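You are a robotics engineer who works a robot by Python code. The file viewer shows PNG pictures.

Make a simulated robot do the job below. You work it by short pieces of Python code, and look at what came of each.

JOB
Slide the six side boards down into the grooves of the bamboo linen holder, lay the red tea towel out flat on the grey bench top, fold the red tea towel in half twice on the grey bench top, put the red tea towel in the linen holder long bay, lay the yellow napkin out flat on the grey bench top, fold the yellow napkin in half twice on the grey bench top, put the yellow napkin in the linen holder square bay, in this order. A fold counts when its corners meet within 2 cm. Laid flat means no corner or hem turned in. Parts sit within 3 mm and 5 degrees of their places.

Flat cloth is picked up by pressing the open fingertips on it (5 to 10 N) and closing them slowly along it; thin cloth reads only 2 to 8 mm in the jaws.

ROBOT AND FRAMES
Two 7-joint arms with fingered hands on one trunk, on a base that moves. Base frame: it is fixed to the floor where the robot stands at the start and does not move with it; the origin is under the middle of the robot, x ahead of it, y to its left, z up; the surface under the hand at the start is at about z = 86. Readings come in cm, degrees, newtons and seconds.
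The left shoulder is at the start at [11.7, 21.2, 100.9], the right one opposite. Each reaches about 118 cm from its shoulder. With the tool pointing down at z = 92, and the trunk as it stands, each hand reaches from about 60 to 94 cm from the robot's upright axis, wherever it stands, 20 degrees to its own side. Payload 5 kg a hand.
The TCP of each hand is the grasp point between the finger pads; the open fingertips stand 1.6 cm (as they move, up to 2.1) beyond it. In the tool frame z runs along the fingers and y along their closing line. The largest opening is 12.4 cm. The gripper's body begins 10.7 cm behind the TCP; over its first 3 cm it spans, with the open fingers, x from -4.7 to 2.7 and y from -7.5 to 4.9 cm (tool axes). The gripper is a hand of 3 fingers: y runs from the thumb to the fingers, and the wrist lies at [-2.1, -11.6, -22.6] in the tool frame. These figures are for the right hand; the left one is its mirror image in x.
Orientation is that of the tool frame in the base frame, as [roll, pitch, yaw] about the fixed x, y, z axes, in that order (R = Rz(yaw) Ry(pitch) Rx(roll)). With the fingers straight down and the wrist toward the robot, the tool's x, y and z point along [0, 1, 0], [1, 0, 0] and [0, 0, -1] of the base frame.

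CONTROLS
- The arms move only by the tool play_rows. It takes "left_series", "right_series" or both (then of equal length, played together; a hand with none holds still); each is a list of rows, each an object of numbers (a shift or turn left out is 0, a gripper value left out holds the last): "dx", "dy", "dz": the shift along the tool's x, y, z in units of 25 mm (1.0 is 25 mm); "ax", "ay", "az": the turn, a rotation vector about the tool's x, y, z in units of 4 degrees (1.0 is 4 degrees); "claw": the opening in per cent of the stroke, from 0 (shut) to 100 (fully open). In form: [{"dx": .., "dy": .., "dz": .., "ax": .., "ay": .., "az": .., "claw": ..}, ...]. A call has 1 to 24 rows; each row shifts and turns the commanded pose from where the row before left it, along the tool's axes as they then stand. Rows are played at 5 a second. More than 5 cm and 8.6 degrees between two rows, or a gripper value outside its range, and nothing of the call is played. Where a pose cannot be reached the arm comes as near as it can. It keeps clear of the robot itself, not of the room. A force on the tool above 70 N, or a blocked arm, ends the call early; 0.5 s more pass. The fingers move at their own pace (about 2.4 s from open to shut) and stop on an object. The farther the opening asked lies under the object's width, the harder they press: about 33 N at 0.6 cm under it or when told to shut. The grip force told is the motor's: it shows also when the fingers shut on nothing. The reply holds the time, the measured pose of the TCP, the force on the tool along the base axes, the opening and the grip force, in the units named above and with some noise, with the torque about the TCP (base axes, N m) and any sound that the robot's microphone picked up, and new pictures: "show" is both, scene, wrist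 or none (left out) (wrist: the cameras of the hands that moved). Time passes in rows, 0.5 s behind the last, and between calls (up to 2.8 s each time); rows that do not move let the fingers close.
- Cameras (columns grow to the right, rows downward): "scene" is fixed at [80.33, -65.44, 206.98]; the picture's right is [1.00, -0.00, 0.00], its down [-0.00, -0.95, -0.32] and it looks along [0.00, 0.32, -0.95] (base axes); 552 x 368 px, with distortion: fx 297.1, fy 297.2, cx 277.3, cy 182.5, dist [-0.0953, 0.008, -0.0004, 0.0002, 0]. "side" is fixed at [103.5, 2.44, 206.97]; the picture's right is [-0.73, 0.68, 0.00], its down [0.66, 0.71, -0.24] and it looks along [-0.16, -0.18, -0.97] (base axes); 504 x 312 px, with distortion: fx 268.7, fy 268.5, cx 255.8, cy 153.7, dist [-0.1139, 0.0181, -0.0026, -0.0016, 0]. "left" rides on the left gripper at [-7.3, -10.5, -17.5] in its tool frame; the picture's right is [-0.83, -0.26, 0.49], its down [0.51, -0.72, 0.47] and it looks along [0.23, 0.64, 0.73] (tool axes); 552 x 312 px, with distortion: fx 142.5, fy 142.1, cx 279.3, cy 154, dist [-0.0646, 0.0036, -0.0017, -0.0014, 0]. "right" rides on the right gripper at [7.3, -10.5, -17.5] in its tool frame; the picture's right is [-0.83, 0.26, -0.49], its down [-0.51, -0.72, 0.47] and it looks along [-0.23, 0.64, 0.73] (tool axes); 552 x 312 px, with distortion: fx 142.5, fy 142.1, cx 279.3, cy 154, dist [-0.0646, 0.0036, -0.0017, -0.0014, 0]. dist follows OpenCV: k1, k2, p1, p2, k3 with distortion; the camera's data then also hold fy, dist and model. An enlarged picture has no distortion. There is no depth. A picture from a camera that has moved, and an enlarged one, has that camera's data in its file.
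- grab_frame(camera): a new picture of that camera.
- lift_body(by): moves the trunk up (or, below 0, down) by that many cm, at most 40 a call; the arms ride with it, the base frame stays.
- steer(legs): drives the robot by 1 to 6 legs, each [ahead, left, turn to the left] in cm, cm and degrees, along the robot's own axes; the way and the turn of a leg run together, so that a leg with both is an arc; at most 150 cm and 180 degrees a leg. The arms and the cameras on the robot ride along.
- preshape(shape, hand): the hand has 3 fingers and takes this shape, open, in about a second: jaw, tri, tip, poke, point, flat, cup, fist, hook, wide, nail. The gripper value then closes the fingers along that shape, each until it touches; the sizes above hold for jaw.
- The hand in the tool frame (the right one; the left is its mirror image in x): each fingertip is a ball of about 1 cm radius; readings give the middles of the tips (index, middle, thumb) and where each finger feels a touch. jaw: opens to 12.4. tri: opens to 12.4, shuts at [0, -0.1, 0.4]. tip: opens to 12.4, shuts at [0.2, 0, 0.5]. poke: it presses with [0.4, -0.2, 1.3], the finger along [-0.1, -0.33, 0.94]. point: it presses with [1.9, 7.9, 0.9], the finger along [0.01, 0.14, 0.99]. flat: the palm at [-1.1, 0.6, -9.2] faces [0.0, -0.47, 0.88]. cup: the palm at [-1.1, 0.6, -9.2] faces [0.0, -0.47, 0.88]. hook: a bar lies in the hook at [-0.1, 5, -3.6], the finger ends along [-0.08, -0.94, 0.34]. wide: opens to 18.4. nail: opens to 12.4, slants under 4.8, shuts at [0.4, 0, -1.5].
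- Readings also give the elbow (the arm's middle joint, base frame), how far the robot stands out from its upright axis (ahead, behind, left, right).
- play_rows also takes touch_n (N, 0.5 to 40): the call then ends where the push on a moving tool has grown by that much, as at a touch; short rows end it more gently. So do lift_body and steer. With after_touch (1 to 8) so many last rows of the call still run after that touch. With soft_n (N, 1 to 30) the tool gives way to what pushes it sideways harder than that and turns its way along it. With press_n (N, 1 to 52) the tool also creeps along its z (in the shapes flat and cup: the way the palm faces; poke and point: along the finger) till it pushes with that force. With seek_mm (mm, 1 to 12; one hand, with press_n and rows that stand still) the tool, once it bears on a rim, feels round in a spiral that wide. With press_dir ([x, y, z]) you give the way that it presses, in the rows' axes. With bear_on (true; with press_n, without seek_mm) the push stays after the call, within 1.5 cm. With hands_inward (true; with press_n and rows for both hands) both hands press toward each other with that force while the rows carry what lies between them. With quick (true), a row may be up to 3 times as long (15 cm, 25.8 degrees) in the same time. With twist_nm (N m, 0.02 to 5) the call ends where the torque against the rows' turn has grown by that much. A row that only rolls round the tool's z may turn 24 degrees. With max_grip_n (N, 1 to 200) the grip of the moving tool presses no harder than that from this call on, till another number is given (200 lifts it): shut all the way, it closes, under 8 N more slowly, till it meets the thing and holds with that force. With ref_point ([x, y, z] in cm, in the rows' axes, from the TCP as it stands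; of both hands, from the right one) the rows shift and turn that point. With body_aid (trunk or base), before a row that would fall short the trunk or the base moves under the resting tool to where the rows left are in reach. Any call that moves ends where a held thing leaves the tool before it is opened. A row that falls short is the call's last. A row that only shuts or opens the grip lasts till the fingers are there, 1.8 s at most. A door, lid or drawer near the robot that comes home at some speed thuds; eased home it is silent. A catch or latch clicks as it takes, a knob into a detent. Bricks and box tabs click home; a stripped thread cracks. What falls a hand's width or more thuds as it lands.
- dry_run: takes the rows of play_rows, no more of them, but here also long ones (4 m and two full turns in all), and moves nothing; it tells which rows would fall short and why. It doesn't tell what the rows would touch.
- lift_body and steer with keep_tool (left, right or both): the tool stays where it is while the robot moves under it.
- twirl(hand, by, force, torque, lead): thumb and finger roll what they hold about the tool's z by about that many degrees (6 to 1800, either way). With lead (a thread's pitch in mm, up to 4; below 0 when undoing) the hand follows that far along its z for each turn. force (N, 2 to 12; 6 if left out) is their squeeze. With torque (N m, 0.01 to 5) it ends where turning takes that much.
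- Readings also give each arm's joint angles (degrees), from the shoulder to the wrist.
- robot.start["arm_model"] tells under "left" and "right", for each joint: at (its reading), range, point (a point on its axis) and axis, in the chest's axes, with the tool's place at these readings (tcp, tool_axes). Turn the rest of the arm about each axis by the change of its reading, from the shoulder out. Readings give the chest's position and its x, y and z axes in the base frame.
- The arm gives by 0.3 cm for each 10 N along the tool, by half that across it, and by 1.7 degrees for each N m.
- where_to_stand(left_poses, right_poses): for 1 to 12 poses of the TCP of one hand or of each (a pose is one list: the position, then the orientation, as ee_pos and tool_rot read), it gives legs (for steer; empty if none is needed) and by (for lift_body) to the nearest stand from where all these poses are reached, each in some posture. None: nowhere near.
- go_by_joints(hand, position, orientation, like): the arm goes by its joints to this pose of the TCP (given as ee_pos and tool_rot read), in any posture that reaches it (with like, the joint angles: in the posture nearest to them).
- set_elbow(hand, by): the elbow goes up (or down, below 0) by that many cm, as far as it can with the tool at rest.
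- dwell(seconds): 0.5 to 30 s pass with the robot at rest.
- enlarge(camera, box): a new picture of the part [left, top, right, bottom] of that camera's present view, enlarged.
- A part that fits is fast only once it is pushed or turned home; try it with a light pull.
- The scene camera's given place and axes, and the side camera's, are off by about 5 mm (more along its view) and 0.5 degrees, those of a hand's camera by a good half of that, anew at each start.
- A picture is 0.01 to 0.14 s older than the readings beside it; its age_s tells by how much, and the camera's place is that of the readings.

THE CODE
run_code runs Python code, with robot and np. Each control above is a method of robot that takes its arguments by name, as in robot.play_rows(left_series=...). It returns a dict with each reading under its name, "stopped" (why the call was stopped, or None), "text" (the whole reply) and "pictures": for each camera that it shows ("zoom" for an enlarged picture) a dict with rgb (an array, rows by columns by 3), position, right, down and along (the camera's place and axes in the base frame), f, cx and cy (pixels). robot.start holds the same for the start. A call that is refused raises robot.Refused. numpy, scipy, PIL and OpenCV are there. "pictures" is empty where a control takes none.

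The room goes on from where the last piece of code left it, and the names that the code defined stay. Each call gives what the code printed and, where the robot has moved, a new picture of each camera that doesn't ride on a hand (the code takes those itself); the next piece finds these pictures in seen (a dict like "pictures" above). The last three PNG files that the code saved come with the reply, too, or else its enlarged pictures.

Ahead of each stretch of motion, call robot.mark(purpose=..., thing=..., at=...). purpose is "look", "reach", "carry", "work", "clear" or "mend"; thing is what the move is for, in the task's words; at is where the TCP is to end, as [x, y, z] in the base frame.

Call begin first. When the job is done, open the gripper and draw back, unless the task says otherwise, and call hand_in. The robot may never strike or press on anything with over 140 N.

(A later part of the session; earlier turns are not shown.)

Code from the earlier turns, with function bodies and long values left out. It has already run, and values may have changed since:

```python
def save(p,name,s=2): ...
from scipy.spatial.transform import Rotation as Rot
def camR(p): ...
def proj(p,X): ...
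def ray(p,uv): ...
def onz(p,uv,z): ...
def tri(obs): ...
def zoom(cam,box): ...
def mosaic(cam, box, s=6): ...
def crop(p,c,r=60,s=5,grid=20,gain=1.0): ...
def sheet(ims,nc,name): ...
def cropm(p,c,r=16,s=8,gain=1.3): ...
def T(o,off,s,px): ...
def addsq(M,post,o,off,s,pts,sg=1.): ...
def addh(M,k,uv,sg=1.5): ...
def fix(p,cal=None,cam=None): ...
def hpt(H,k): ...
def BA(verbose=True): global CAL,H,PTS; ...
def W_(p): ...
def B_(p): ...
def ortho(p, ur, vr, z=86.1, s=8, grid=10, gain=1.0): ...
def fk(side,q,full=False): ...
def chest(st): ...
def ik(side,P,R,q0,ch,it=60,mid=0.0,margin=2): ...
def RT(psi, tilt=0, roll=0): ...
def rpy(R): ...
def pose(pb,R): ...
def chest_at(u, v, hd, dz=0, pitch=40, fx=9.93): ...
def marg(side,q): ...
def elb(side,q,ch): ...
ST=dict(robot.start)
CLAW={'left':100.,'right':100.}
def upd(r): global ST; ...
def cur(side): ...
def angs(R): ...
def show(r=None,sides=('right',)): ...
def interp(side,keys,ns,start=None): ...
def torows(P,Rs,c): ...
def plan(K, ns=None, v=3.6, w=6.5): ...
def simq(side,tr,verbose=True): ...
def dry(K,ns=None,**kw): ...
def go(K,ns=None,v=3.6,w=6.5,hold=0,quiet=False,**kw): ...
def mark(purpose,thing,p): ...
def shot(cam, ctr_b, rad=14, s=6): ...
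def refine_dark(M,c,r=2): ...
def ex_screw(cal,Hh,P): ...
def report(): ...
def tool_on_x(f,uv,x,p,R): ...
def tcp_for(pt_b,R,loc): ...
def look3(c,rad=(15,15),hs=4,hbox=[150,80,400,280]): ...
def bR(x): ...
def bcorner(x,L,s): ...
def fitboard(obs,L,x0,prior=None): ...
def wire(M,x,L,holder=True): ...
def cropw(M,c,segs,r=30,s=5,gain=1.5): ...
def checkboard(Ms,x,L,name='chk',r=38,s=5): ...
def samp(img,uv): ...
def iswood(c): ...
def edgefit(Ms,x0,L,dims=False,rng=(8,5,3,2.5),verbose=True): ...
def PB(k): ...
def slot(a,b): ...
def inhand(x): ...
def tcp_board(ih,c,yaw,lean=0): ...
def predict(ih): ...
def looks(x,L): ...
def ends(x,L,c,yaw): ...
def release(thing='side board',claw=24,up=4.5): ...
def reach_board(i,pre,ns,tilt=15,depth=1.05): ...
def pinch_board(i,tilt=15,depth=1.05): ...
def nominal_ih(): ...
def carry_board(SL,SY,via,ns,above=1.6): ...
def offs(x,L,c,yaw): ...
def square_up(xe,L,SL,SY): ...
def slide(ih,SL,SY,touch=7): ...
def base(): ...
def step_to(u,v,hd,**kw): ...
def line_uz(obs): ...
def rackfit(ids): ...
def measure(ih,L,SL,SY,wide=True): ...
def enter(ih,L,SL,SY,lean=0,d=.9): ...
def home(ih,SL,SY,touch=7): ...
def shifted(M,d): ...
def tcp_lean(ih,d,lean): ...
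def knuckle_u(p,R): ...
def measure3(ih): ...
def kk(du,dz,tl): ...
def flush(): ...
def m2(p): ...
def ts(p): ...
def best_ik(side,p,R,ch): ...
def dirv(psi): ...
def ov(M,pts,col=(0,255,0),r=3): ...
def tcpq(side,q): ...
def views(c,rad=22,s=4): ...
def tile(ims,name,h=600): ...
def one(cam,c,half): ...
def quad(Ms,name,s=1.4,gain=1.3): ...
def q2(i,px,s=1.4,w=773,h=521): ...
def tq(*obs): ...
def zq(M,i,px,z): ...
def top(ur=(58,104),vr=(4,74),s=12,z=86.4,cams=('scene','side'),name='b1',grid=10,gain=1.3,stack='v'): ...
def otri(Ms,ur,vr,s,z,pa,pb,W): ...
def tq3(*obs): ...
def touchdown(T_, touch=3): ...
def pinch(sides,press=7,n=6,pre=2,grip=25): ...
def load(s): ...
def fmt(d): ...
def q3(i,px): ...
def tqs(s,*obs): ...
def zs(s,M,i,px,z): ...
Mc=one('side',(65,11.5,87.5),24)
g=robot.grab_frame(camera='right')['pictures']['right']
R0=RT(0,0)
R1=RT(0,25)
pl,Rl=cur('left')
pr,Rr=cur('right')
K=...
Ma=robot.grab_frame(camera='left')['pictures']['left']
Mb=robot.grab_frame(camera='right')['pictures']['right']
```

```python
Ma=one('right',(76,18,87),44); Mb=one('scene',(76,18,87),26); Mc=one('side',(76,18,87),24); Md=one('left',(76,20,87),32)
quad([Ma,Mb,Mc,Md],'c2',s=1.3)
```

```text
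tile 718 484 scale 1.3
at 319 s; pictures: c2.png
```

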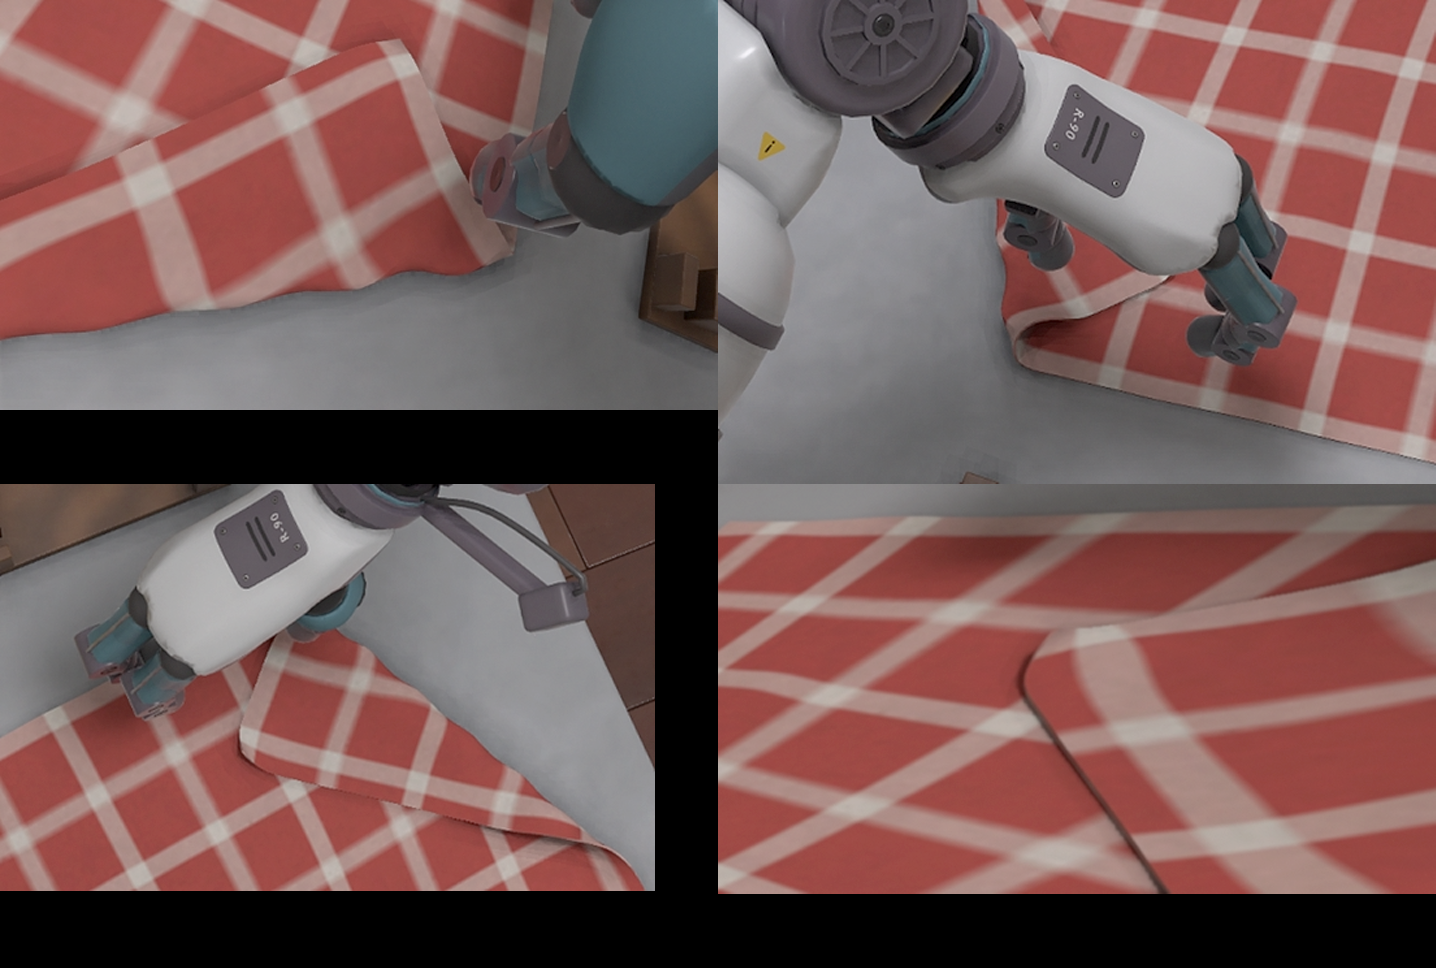

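```python
s_=1.3
print('tip1',tqs(s_,(Ma,0,(403,40)),(Mc,2,(240,738)),(Md,3,(1075,630))))
print('tip2',tqs(s_,(Ma,0,(372,41)),(Mc,2,(240,752)),(Md,3,(1025,680))))
print('x1',tqs(s_,(Ma,0,(287,112)),(Mc,2,(333,764))))
print('x2',tqs(s_,(Ma,0,(148,185)),(Mc,2,(418,782))))
print('x3',tqs(s_,(Ma,0,(338,238)),(Mc,2,(353,680))))
print('x4',tqs(s_,(Ma,0,(438,165)),(Mc,2,(270,680)),(Mb,1,(1125,297))))
print('loop',tqs(s_,(Ma,0,(490,245)),(Mb,1,(1030,317))))
print('loop2',tqs(s_,(Ma,0,(512,258)),(Mb,1,(1012,345))))
pts=[(81.5,19.5,86.8)]
Ms=top((60,90),(6,40),s=18,stack='h',name='c1',grid=5)
```

```text
tip1 (array([81.32, 19.12, 87.13]), array([0.49, 0.43, 0.29]))
tip2 (array([81.3 , 19.85, 85.79]), array([0.72, 0.67, 0.41]))
x1 (array([77.08, 22.  , 87.01]), array([0.11, 0.11]))
x2 (array([73.25, 24.6 , 87.27]), array([0.03, 0.03]))
x3 (array([74.12, 18.1 , 86.34]), array([0.23, 0.23]))
x4 (array([78.6 , 16.17, 86.15]), array([0.74, 0.26, 0.98]))
loop (array([75.75, 13.32, 87.79]), array([0.15, 0.15]))
loop2 (array([75.58, 11.97, 87.29]), array([0.07, 0.07]))
at 319 s; pictures: c1.png
```

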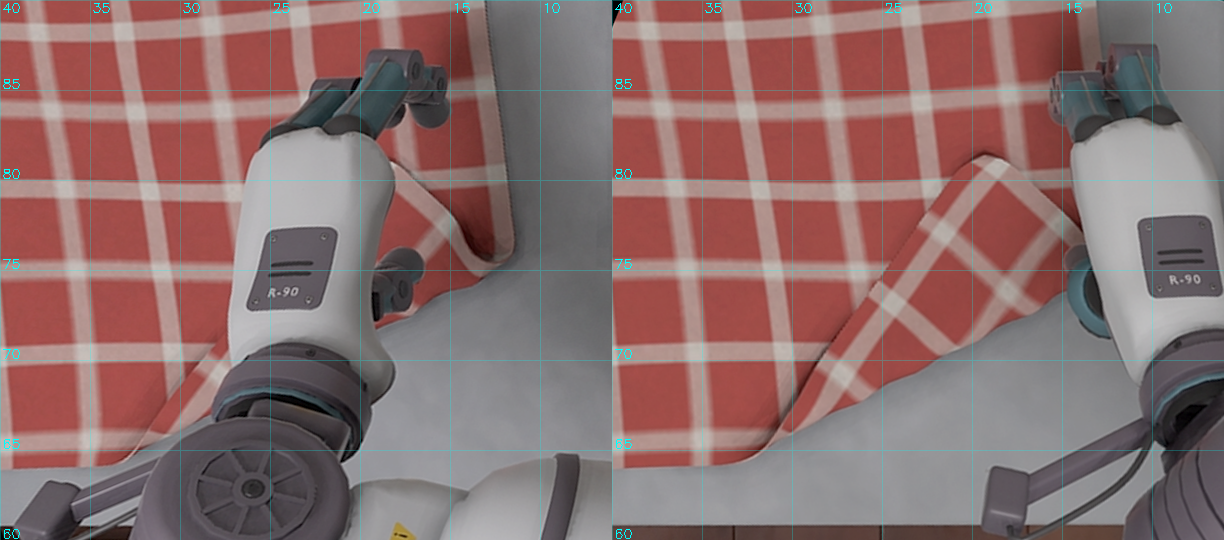

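```python
R=RT(28,0); pc=np.array([81.65,19.9])
mark('mend','red tea towel',(77,17.4,87.8))
r=go({'right':[((*pc,90.2),R,15)]},ns=[6],hold=1,quiet=True)
r=go({'right':[((*pc,87.3),R,None)]},ns=[6],touch_n=3,quiet=True); show(None,('right',))
rows=[{'dx':0.}]+[{'claw':float(c),'dy':-0.0615*5/2.5} for c in np.arange(20,61,5)]
r=upd(robot.play_rows(right_series=rows,press_n=4)); CLAW['right']=60.; show(r,('right',)); print(load('right'))
Ma=one('right',(76,18,87),48); Mb=one('scene',(76,18,87),28); Mc=one('side',(76,18,87),26); Md=one('left',(76,20,87),32)
quad([Ma,Mb,Mc,Md],'c2',s=1.2)
```

```text
right t 322.8 p [81.65 19.93 87.72] psi/tilt/roll [28.  -0.1  0.1] F [-0.36 -1.    1.2 ] T [-0.04  0.03  0.  ] w 1.93 gf 0.1
   tips [[0.93, 1.91, 0.54], [-1.52, 1.99, 0.48], [0.0, -1.96, 0.29]] q [65.5, 43.3, -53.0, 110.6, 37.6, -71.6, 38.2] elbow [ 51.04 -25.68 103.27]
  | right joints allow a turn about the tool's z of: [60.0, -210.0]
right t 325.3 p [79.15 18.66 87.62] psi/tilt/roll [28.  -0.   0.2] F [ 0.07 -0.19  2.8 ] T [ 0.04 -0.05 -0.01] w 8.15 gf 5.4
   tips [[0.9, 5.1, 0.42], [-1.61, 4.6, 0.58], [-0.05, -5.59, 0.28]] q [63.2, 45.8, -52.4, 114.7, 36.9, -71.8, 39.7] elbow [ 49.48 -27.4  103.25]
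{'N': np.float64(-0.4), 'Fy': np.float64(0.3), 'y': np.float64(-14.67), 'x': np.float64(-4.59), 'tilt': np.float64(-0.0), 'w': 8.15, 'z': np.float64(87.62), 'tips': [[5.1, 0.42], [4.6, 0.58], [-5.59, 0.28]]}
tile 663 447 scale 1.2
at 326 s; pictures: scene, side, c2.png
```

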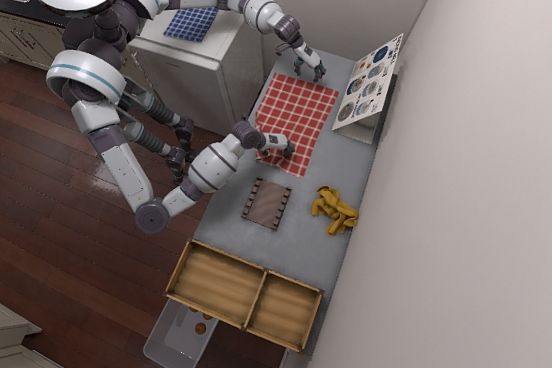

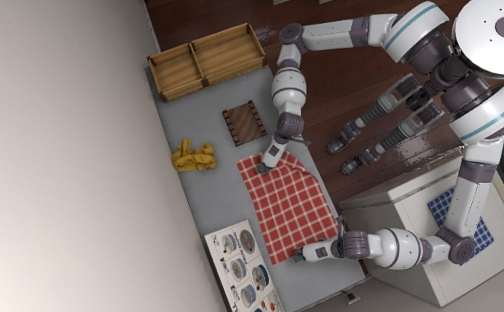

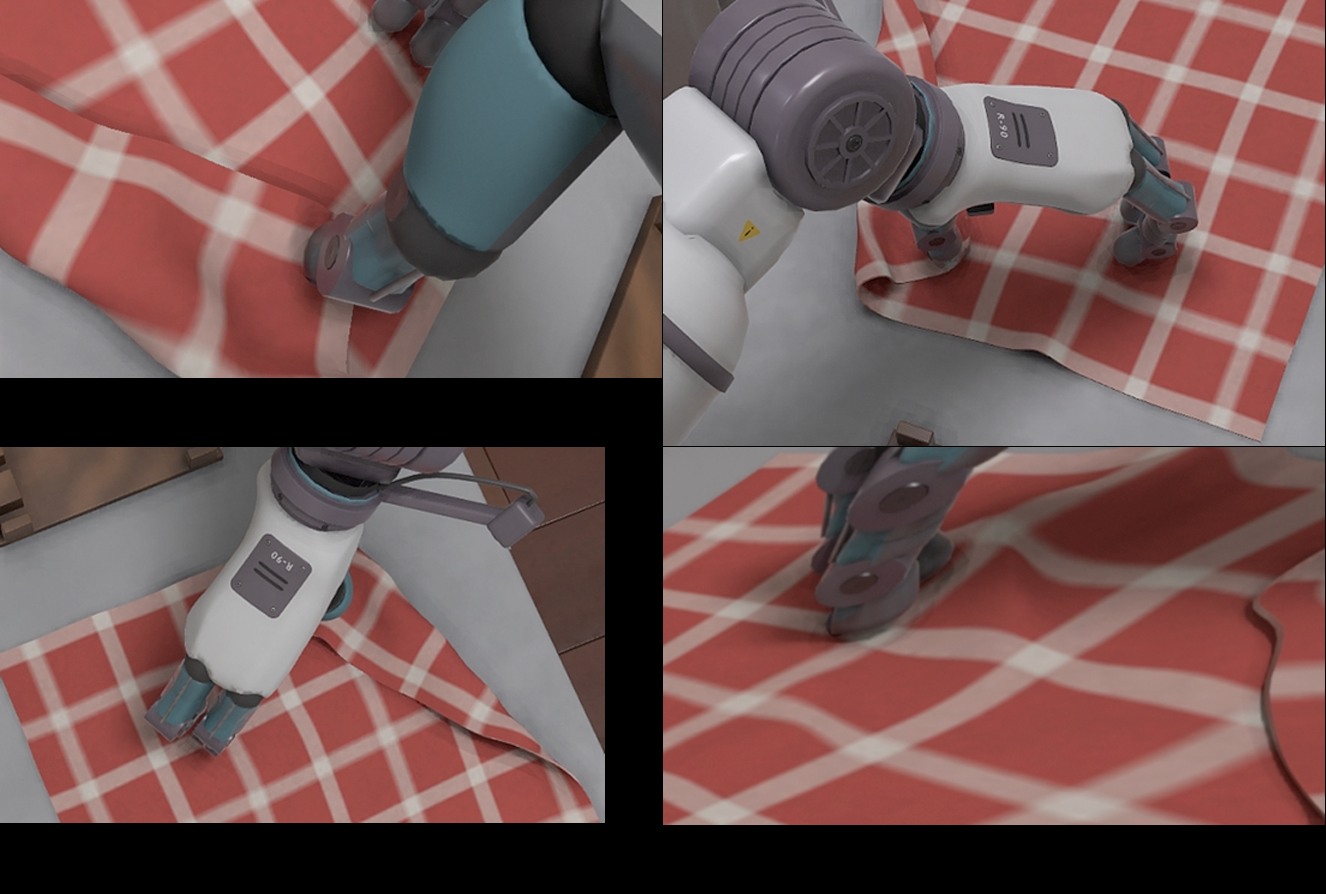

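```python
Ms=top((56,104),(2,70),s=10,stack='h',name='c1')
print(ST['text'])
```

```text
time_s: 325.3
left_ee_pos: [95.11, 25.53, 92.65]
left_tool_rot: [179.5, -0.3, 68.7]
left_force: [1.1, 0.4, -0.6]
left_torque: [0.0, 0.01, 0.01]
left_grip_width: 6.33
left_finger_force: 0.1
left_shape: jaw
left_fingertips: [[-0.84, 4.07, 0.51], [1.66, 4.05, 0.48], [-0.01, -4.19, 0.46]]
left_joint angles: [65.7, 47.6, -43.4, 104.5, 44.3, -71.5, 30.0]
left_elbow: [55.18, 63.15, 105.73]
right_ee_pos: [80.54, -11.23, 87.62]
right_tool_rot: [-180.0, -0.2, 96.8]
right_force: [0.0, -0.2, 2.8]
right_torque: [0.02, -0.06, -0.01]
right_grip_width: 8.15
right_finger_force: 5.4
right_shape: jaw
right_fingertips: [[0.9, 5.1, 0.42], [-1.61, 4.6, 0.58], [-0.05, -5.59, 0.28]]
right_joint angles: [63.2, 45.8, -52.4, 114.7, 36.9, -71.8, 39.7]
right_elbow: [36.22, -43.44, 103.25]
right joints allow a turn about the tool's z of: [60.0, -210.0]
trunk travel left (down, up): [-47.8, 8.5]
robot x, y, heading: [15.07, 14.47, -9.7]
stands out: [85.7, 26.0, 64.5, 62.8]
chest position: [19.02, 13.71, 129.67]
chest axes: [[0.9105, -0.1566, -0.3827], [0.1695, 0.9855, 0.0001], [0.3771, -0.0649, 0.9239]]
at 327 s; pictures: c1.png
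```

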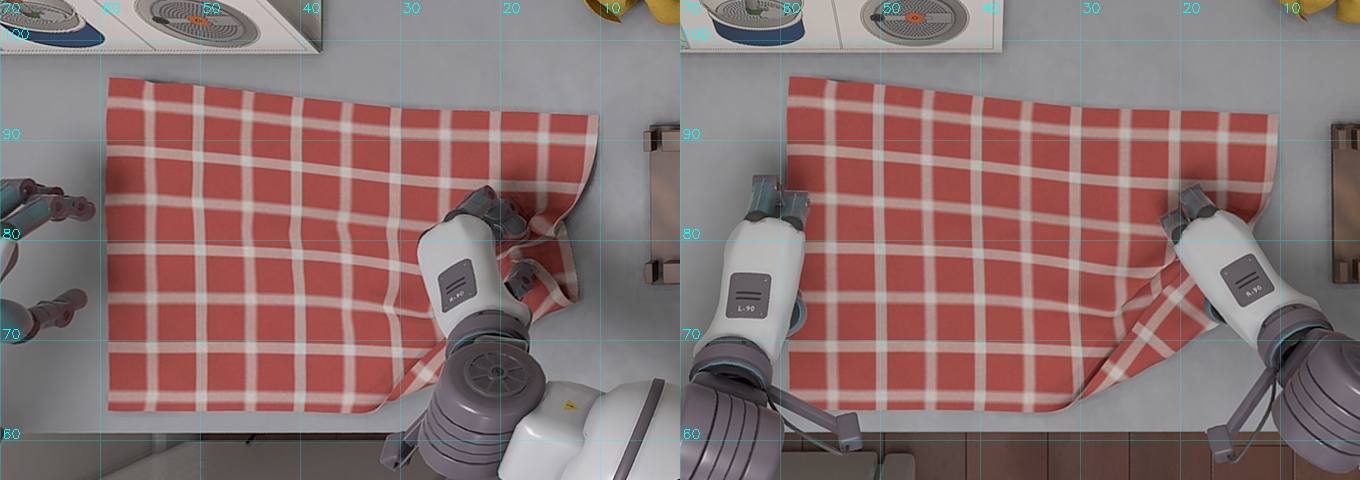

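```python
g=robot.grab_frame(camera='right'); print(g['text']); print([k for k in g])
Ma=one('right',(76,18,87),48); Mb=one('scene',(76,18,87),28); Mc=one('side',(76,18,87),26); Md=one('left',(76,20,87),32)
quad([Ma,Mb,Mc,Md],'c2',s=1.2)
```

```text
taken
['stopped', 'text', 'taken', 'pictures']
tile 663 447 scale 1.2
at 327 s; pictures: c2.png
```

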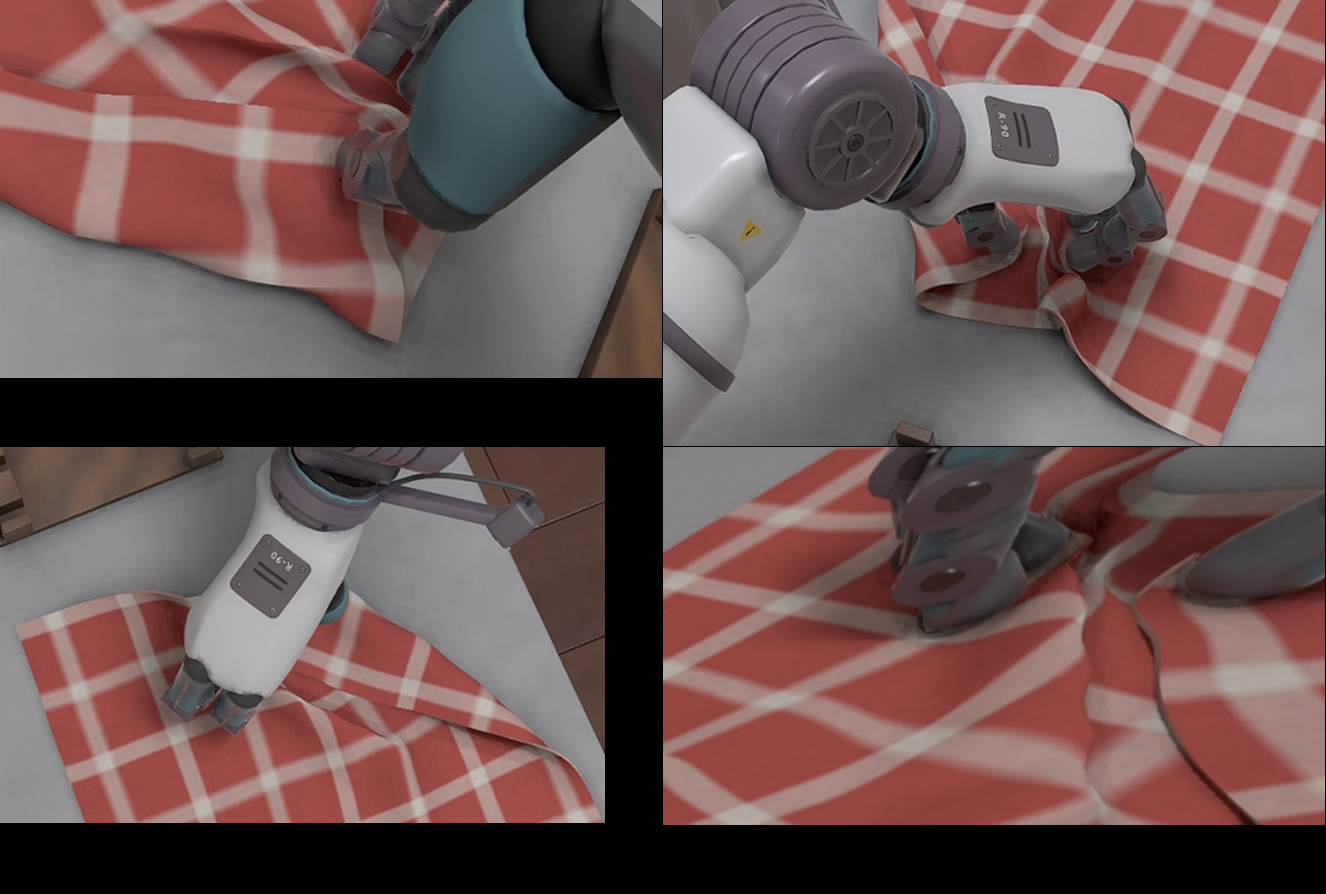

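```python
r=upd(robot.dwell(seconds=0.5)); print(r['text'])
```

```text
time_s: 327.6
left_ee_pos: [95.14, 25.54, 92.62]
left_tool_rot: [179.5, -0.3, 68.7]
left_force: [0.1, 0.7, -0.3]
left_mean force: [0.08, 0.3, -0.35]
left_torque: [0.01, 0.0, 0.0]
left_grip_width: 6.33
left_finger_force: 0.1
left_shape: jaw
left_fingertips: [[-0.84, 4.07, 0.51], [1.66, 4.05, 0.48], [-0.01, -4.19, 0.46]]
left_joint angles: [65.7, 47.6, -43.5, 104.5, 44.3, -71.5, 30.0]
left_elbow: [55.18, 63.15, 105.73]
right_ee_pos: [80.53, -11.29, 87.65]
right_tool_rot: [-179.8, -0.1, 96.8]
right_force: [2.0, 1.2, 2.4]
right_mean force: [1.19, 0.15, 3.06]
right_torque: [-0.01, 0.04, 0.02]
right_grip_width: 2.54
right_finger_force: 0.4
right_shape: jaw
right_fingertips: [[0.83, 2.08, 0.43], [-1.65, 1.89, 0.44], [0.02, -2.46, 0.3]]
right_joint angles: [63.3, 45.8, -52.4, 114.7, 37.0, -72.0, 39.7]
right_elbow: [36.27, -43.44, 103.22]
trunk travel left (down, up): [-47.8, 8.5]
robot x, y, heading: [15.08, 14.47, -9.7]
stands out: [85.7, 26.0, 64.5, 62.8]
chest position: [19.06, 13.72, 129.67]
chest axes: [[0.9104, -0.1566, -0.3829], [0.1695, 0.9855, -0.0001], [0.3774, -0.0648, 0.9238]]
at 328 s; pictures: scene, side
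```

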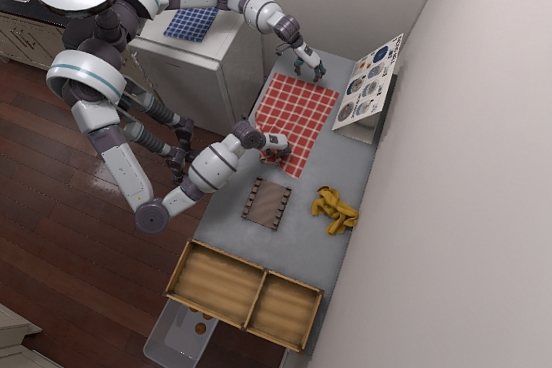

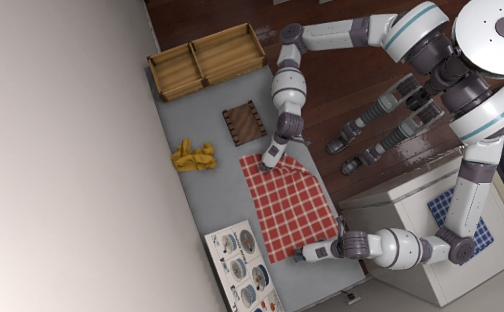

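```python
mark('mend','red tea towel',(74.8,16.3,87.8))
cs=np.linspace(21,100,14)[1:]; dc=cs[1]-cs[0]
rows=[{'ax':0.55,'claw':24.},{'dx':0.}]+[{'claw':float(c),'dy':-0.0615*dc/2.5} for c in cs]+[{'dx':0.}]
print(angs(cur('right')[1]@Rot.from_euler('x',2.2,degrees=True).as_matrix()))
r=upd(robot.play_rows(right_series=rows,press_n=6)); CLAW['right']=100.; show(r,('right',)); print(ST['right_touch'])
Ma=one('right',(73,16,87),52); Mb=one('scene',(76,18,87),28); Mc=one('side',(76,18,87),26); Md=one('left',(73,18,87),36)
quad([Ma,Mb,Mc,Md],'c2',s=1.2)
Ms=top((56,104),(2,70),s=10,stack='h',name='c1')
```

```text
[28.  -2.4  0.1]
  | right joints allow a turn about the tool's z of: [60.0, -220.0]
right t 331.3 p [75.01 16.39 87.61] psi/tilt/roll [28.11 -1.6   0.3 ] F [-1.5  -1.12  3.4 ] T [ 0.06 -0.26 -0.01] w 11.88 gf 0.3
   tips [[0.86, 7.19, 0.3], [-1.59, 8.01, 0.31], [0.01, -7.36, 0.22]] q [60.4, 49.7, -51.4, 120.6, 37.6, -73.2, 41.6] elbow [ 47.33 -30.24 104.26]
[None, [-1.47, 8.54, 1.41], None]
tile 663 447 scale 1.2
at 331 s; pictures: scene, side, c2.png, c1.png
```

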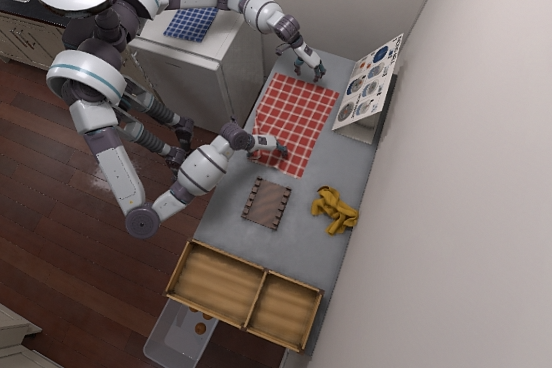

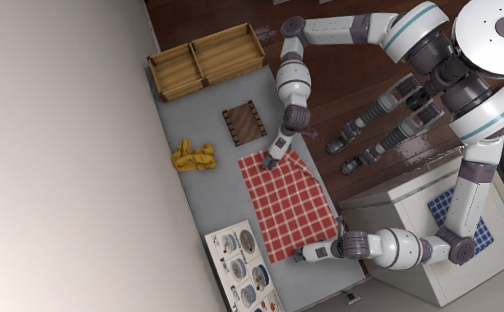

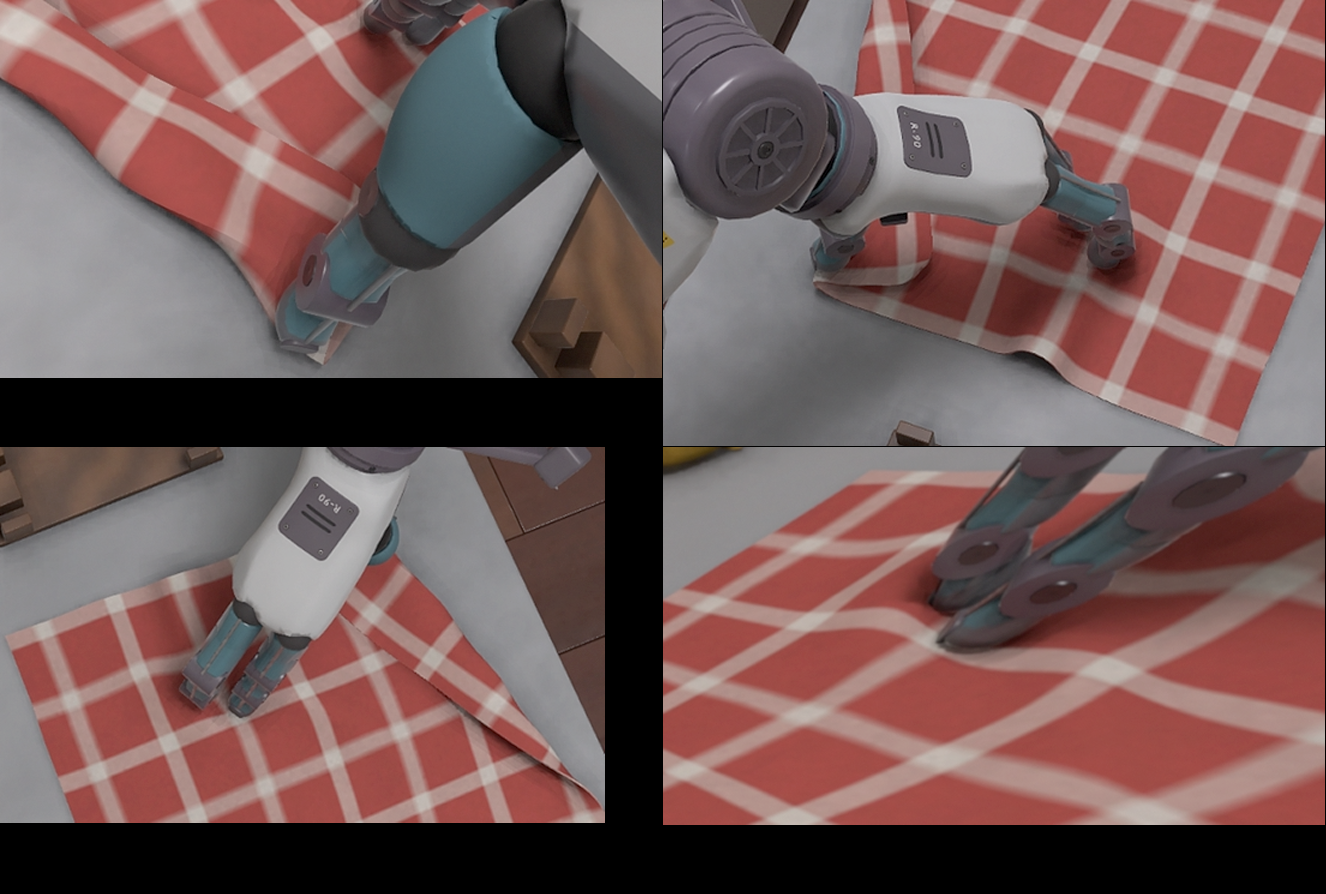

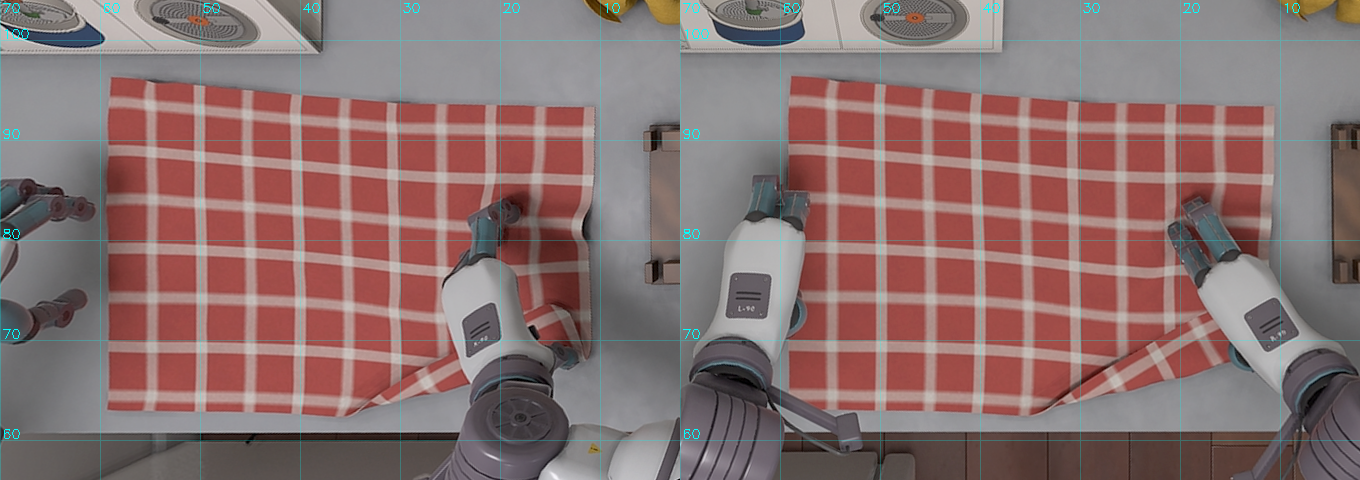

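```python
Ma=one('right',(68,24,87),52); Mb=one('scene',(68,24,87),24); Mc=one('side',(68,24,87),22); Md=one('left',(68,24,87),36)
quad([Ma,Mb,Mc,Md],'c2',s=1.3)
```

```text
tile 718 484 scale 1.3
at 331 s; pictures: c2.png
```

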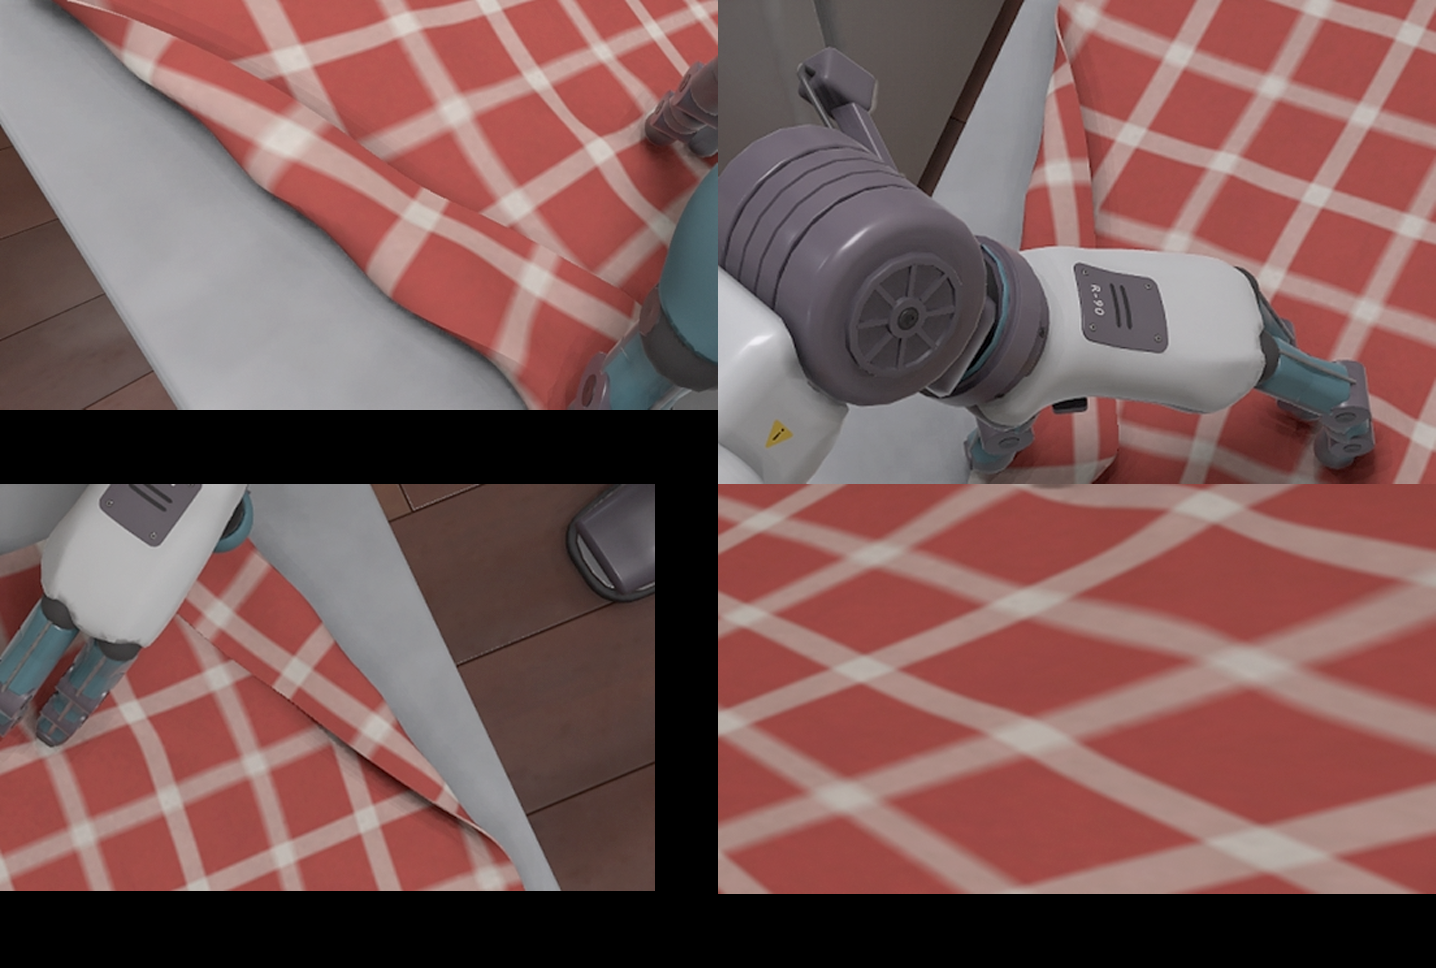

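```python
s_=1.3
print('x_a',tqs(s_,(Ma,0,(540,275)),(Mc,2,(216,613))))
print('x_b',tqs(s_,(Ma,0,(424,213)),(Mc,2,(293,672))))
print('x_c',tqs(s_,(Ma,0,(285,140)),(Mc,2,(376,727)),(Mb,1,(1060,173))))
print('hem_a',tqs(s_,(Ma,0,(550,252)),(Mc,2,(203,634))))
print('hem_b',tqs(s_,(Ma,0,(437,193)),(Mc,2,(279,692))))
print('hem_c',tqs(s_,(Ma,0,(303,103)),(Mc,2,(361,751)),(Mb,1,(1089,169))))
print('hem_d',tqs(s_,(Ma,0,(162,41)),(Mc,2,(450,808)),(Mb,1,(1069,66))))
print('flat',tqs(s_,(Ma,0,(455,110)),(Mc,2,(257,765)),(Mb,1,(1208,188))))
print('flat2',tqs(s_,(Ma,0,(293,60)),(Mc,2,(374,808)),(Mb,1,(1130,137))))
```

```text
x_a (array([70.99, 18.27, 86.78]), array([0.17, 0.17]))
x_b (array([68.67, 22.55, 87.21]), array([0.16, 0.16]))
x_c (array([66.23, 26.68, 87.87]), array([0.17, 0.08, 0.11]))
hem_a (array([72.01, 18.88, 86.48]), array([0.07, 0.07]))
hem_b (array([69.64, 23.14, 86.7 ]), array([0.15, 0.15]))
hem_c (array([67.35, 27.54, 87.84]), array([0.37, 0.14, 0.24]))
hem_d (array([64.7 , 31.64, 87.99]), array([0.28, 0.12, 0.19]))
flat (array([72.48, 26.7 , 87.83]), array([1.18, 0.56, 1.59]))
flat2 (array([68.04, 30.18, 86.79]), array([0.1 , 0.27, 0.31]))
at 331 s; pictures: none, as the robot has not moved
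```

```python
R=RT(15,-14); fm=np.array([-0.4,4.1,0.5])
p,Rc=cur('right')
p0=tcp_for((76.8,16.2,88.9),R,fm); p1=tcp_for((76.8,16.2,87.0),R,fm)
mark('mend','red tea towel',tcp_for((62,12.2,87.8),R,fm))
r=go({'right':[(p+[0,0,1.8],Rc,100),(p0+[0,0,.8],RT(18,-11),62),(p0,R,50)]},ns=[2,5,2],hold=1,quiet=True); show(None,('right',))
r=go({'right':[(p1,R,None)]},ns=[8],touch_n=1.5,quiet=True); show(None,('right',))
p,Rc=cur('right'); print([ (p+B_(Rc@np.array(t))).round(2) for t in ST['right_fingertips']],ST['right_touch'])
Ma=one('right',(73,16,87),52); Mb=one('scene',(73,16,87),28); Mc=one('side',(73,16,87),26); Md=one('left',(73,16,87),30)
quad([Ma,Mb,Mc,Md],'c2',s=1.2)
```

```text
right t 333.9 p [73.04 15.61 90.31] psi/tilt/roll [ 15.23 -14.3    0.1 ] F [ 0.21 -1.1   0.1 ] T [-0.01  0.01  0.01] w 6.13 gf 0.1
   tips [[0.75, 3.96, 0.48], [-1.51, 4.11, 0.5], [0.02, -3.98, 0.4]] q [65.0, 45.5, -50.2, 119.4, 44.6, -92.4, 51.7] elbow [ 50.58 -27.1  104.3 ]
right t 336.1 p [72.98 15.52 88.71] psi/tilt/roll [ 14.8  -14.2   -0.41] F [ 0.59 -0.41  0.9 ] T [ 0.02 -0.02 -0.05] w 6.15 gf 0.0
   tips [[0.75, 3.96, 0.48], [-1.42, 4.07, 0.49], [-0.05, -4.15, 0.45]] q [63.9, 45.3, -50.9, 118.9, 42.8, -91.6, 52.1] elbow [ 49.84 -27.09 103.55]
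[array([76.38, 17.19, 87.27]), array([77.04, 15.12, 87.25]), array([68.99, 14.41, 89.29])] [None, [-1.47, 8.54, 1.41], None]
tile 663 447 scale 1.2
at 336 s; pictures: scene, side, c2.png
```

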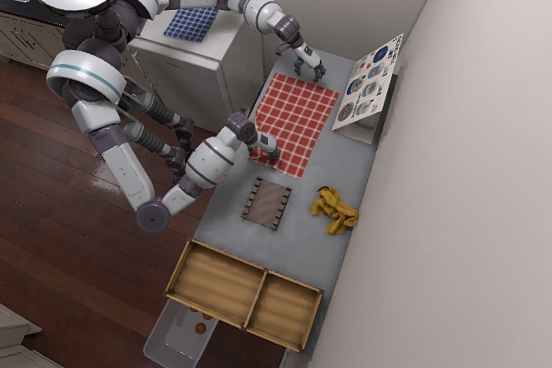

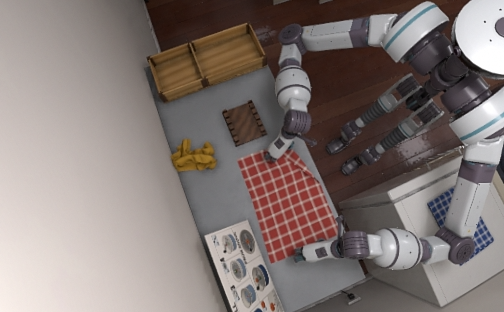

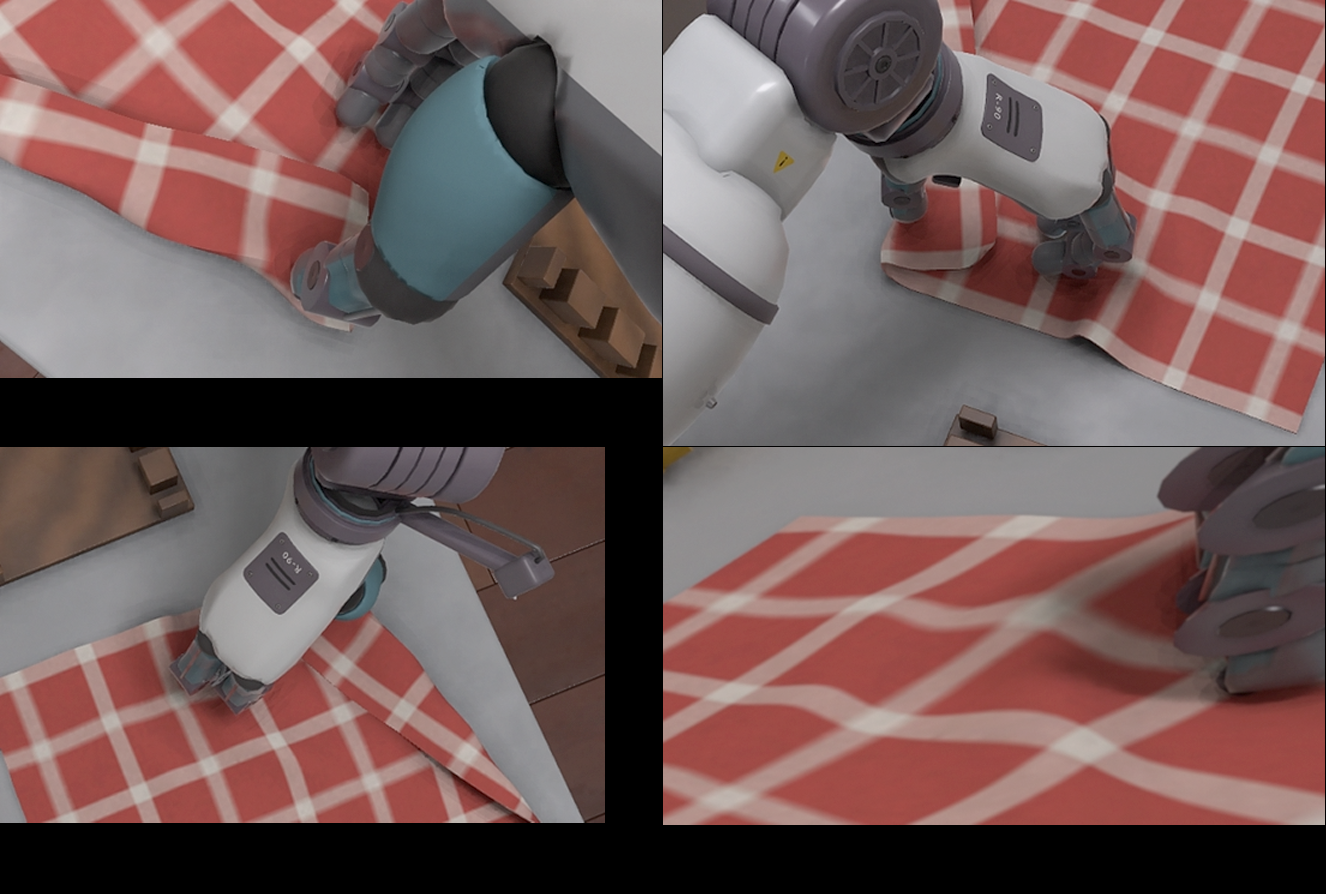

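```python
p,Rc=cur('right'); d=-np.r_[dirv(15)[:2],0]
r=go({'right':[(p+[0,0,.28]+d*.2,R,None),(p+[0,0,.28]+d*6,R,None)]},ns=[1,6])
Ma=one('right',(70,15,87),52); Mb=one('scene',(70,15,87),28); Mc=one('side',(70,15,87),26); Md=one('left',(78,16,87),30)
quad([Ma,Mb,Mc,Md],'c2',s=1.2)
```

```text
| right joints allow a turn about the tool's z of: [100.0, -230.0]
right t 337.8 p [67.1  13.78 89.05] psi/tilt/roll [ 15.35 -13.7    0.21] F [-0.57  0.1   0.3 ] T [ 0.02 -0.02  0.02] w 6.18 gf 0.1
   tips [[0.76, 4.08, 0.55], [-1.42, 4.07, 0.49], [-0.05, -4.15, 0.45]] q [59.5, 49.6, -49.7, 127.8, 42.2, -92.1, 55.9] elbow [ 47.09 -30.42 103.64]
tile 663 447 scale 1.2
at 338 s; pictures: scene, side, c2.png
```

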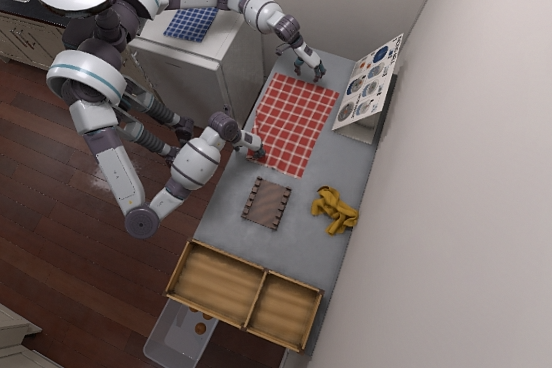

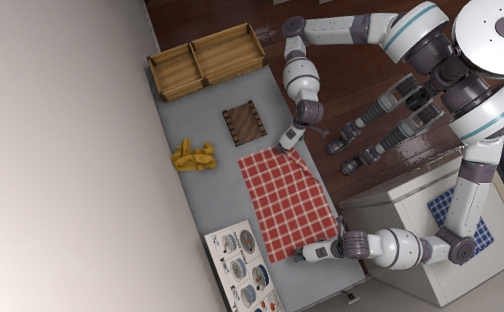

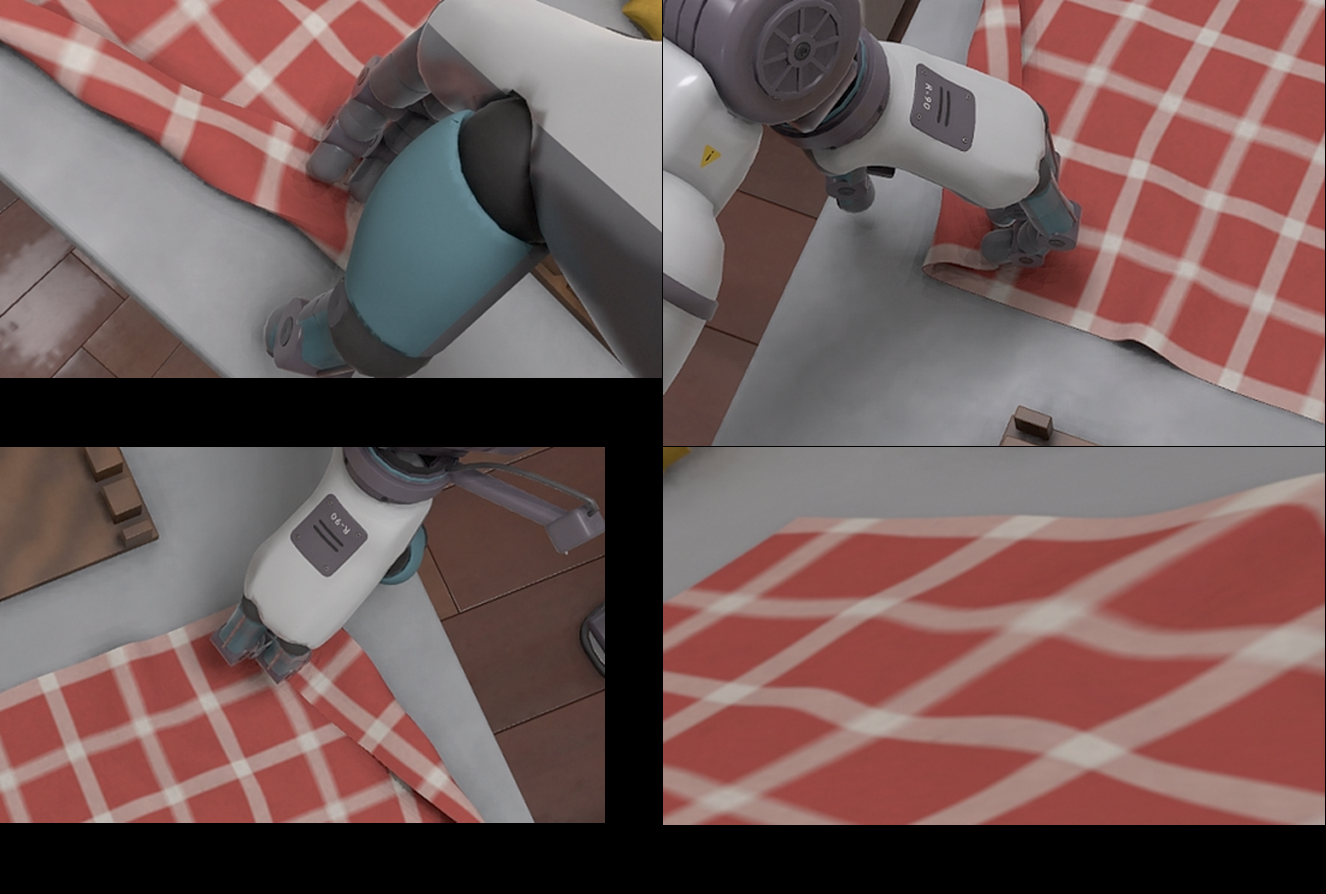

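```python
p,Rc=cur('right')
r=go({'right':[(p+[0,0,-.17]+d*.3,R,None),(p+[0,0,-.17]+d*4.5,R,None)]},ns=[1,5])
Ma=one('right',(67,14,87),52); Mb=one('scene',(68,15,87),28); Mc=one('side',(68,15,87),26); Md=one('left',(78,16,87),30)
quad([Ma,Mb,Mc,Md],'c2',s=1.2)
```

```text
| right joints allow a turn about the tool's z of: [90.0, -240.0]
right t 339.4 p [62.86 12.76 88.76] psi/tilt/roll [ 14.73 -14.1    0.1 ] F [ 0.72 -0.47  1.8 ] T [ 0.04 -0.08 -0.02] w 6.17 gf 0.0
   tips [[0.76, 4.08, 0.55], [-1.42, 4.07, 0.49], [-0.05, -4.15, 0.45]] q [57.2, 52.4, -50.3, 133.6, 41.3, -92.9, 59.8] elbow [ 45.21 -32.32 104.46]
tile 663 447 scale 1.2
at 339 s; pictures: scene, side, c2.png
```

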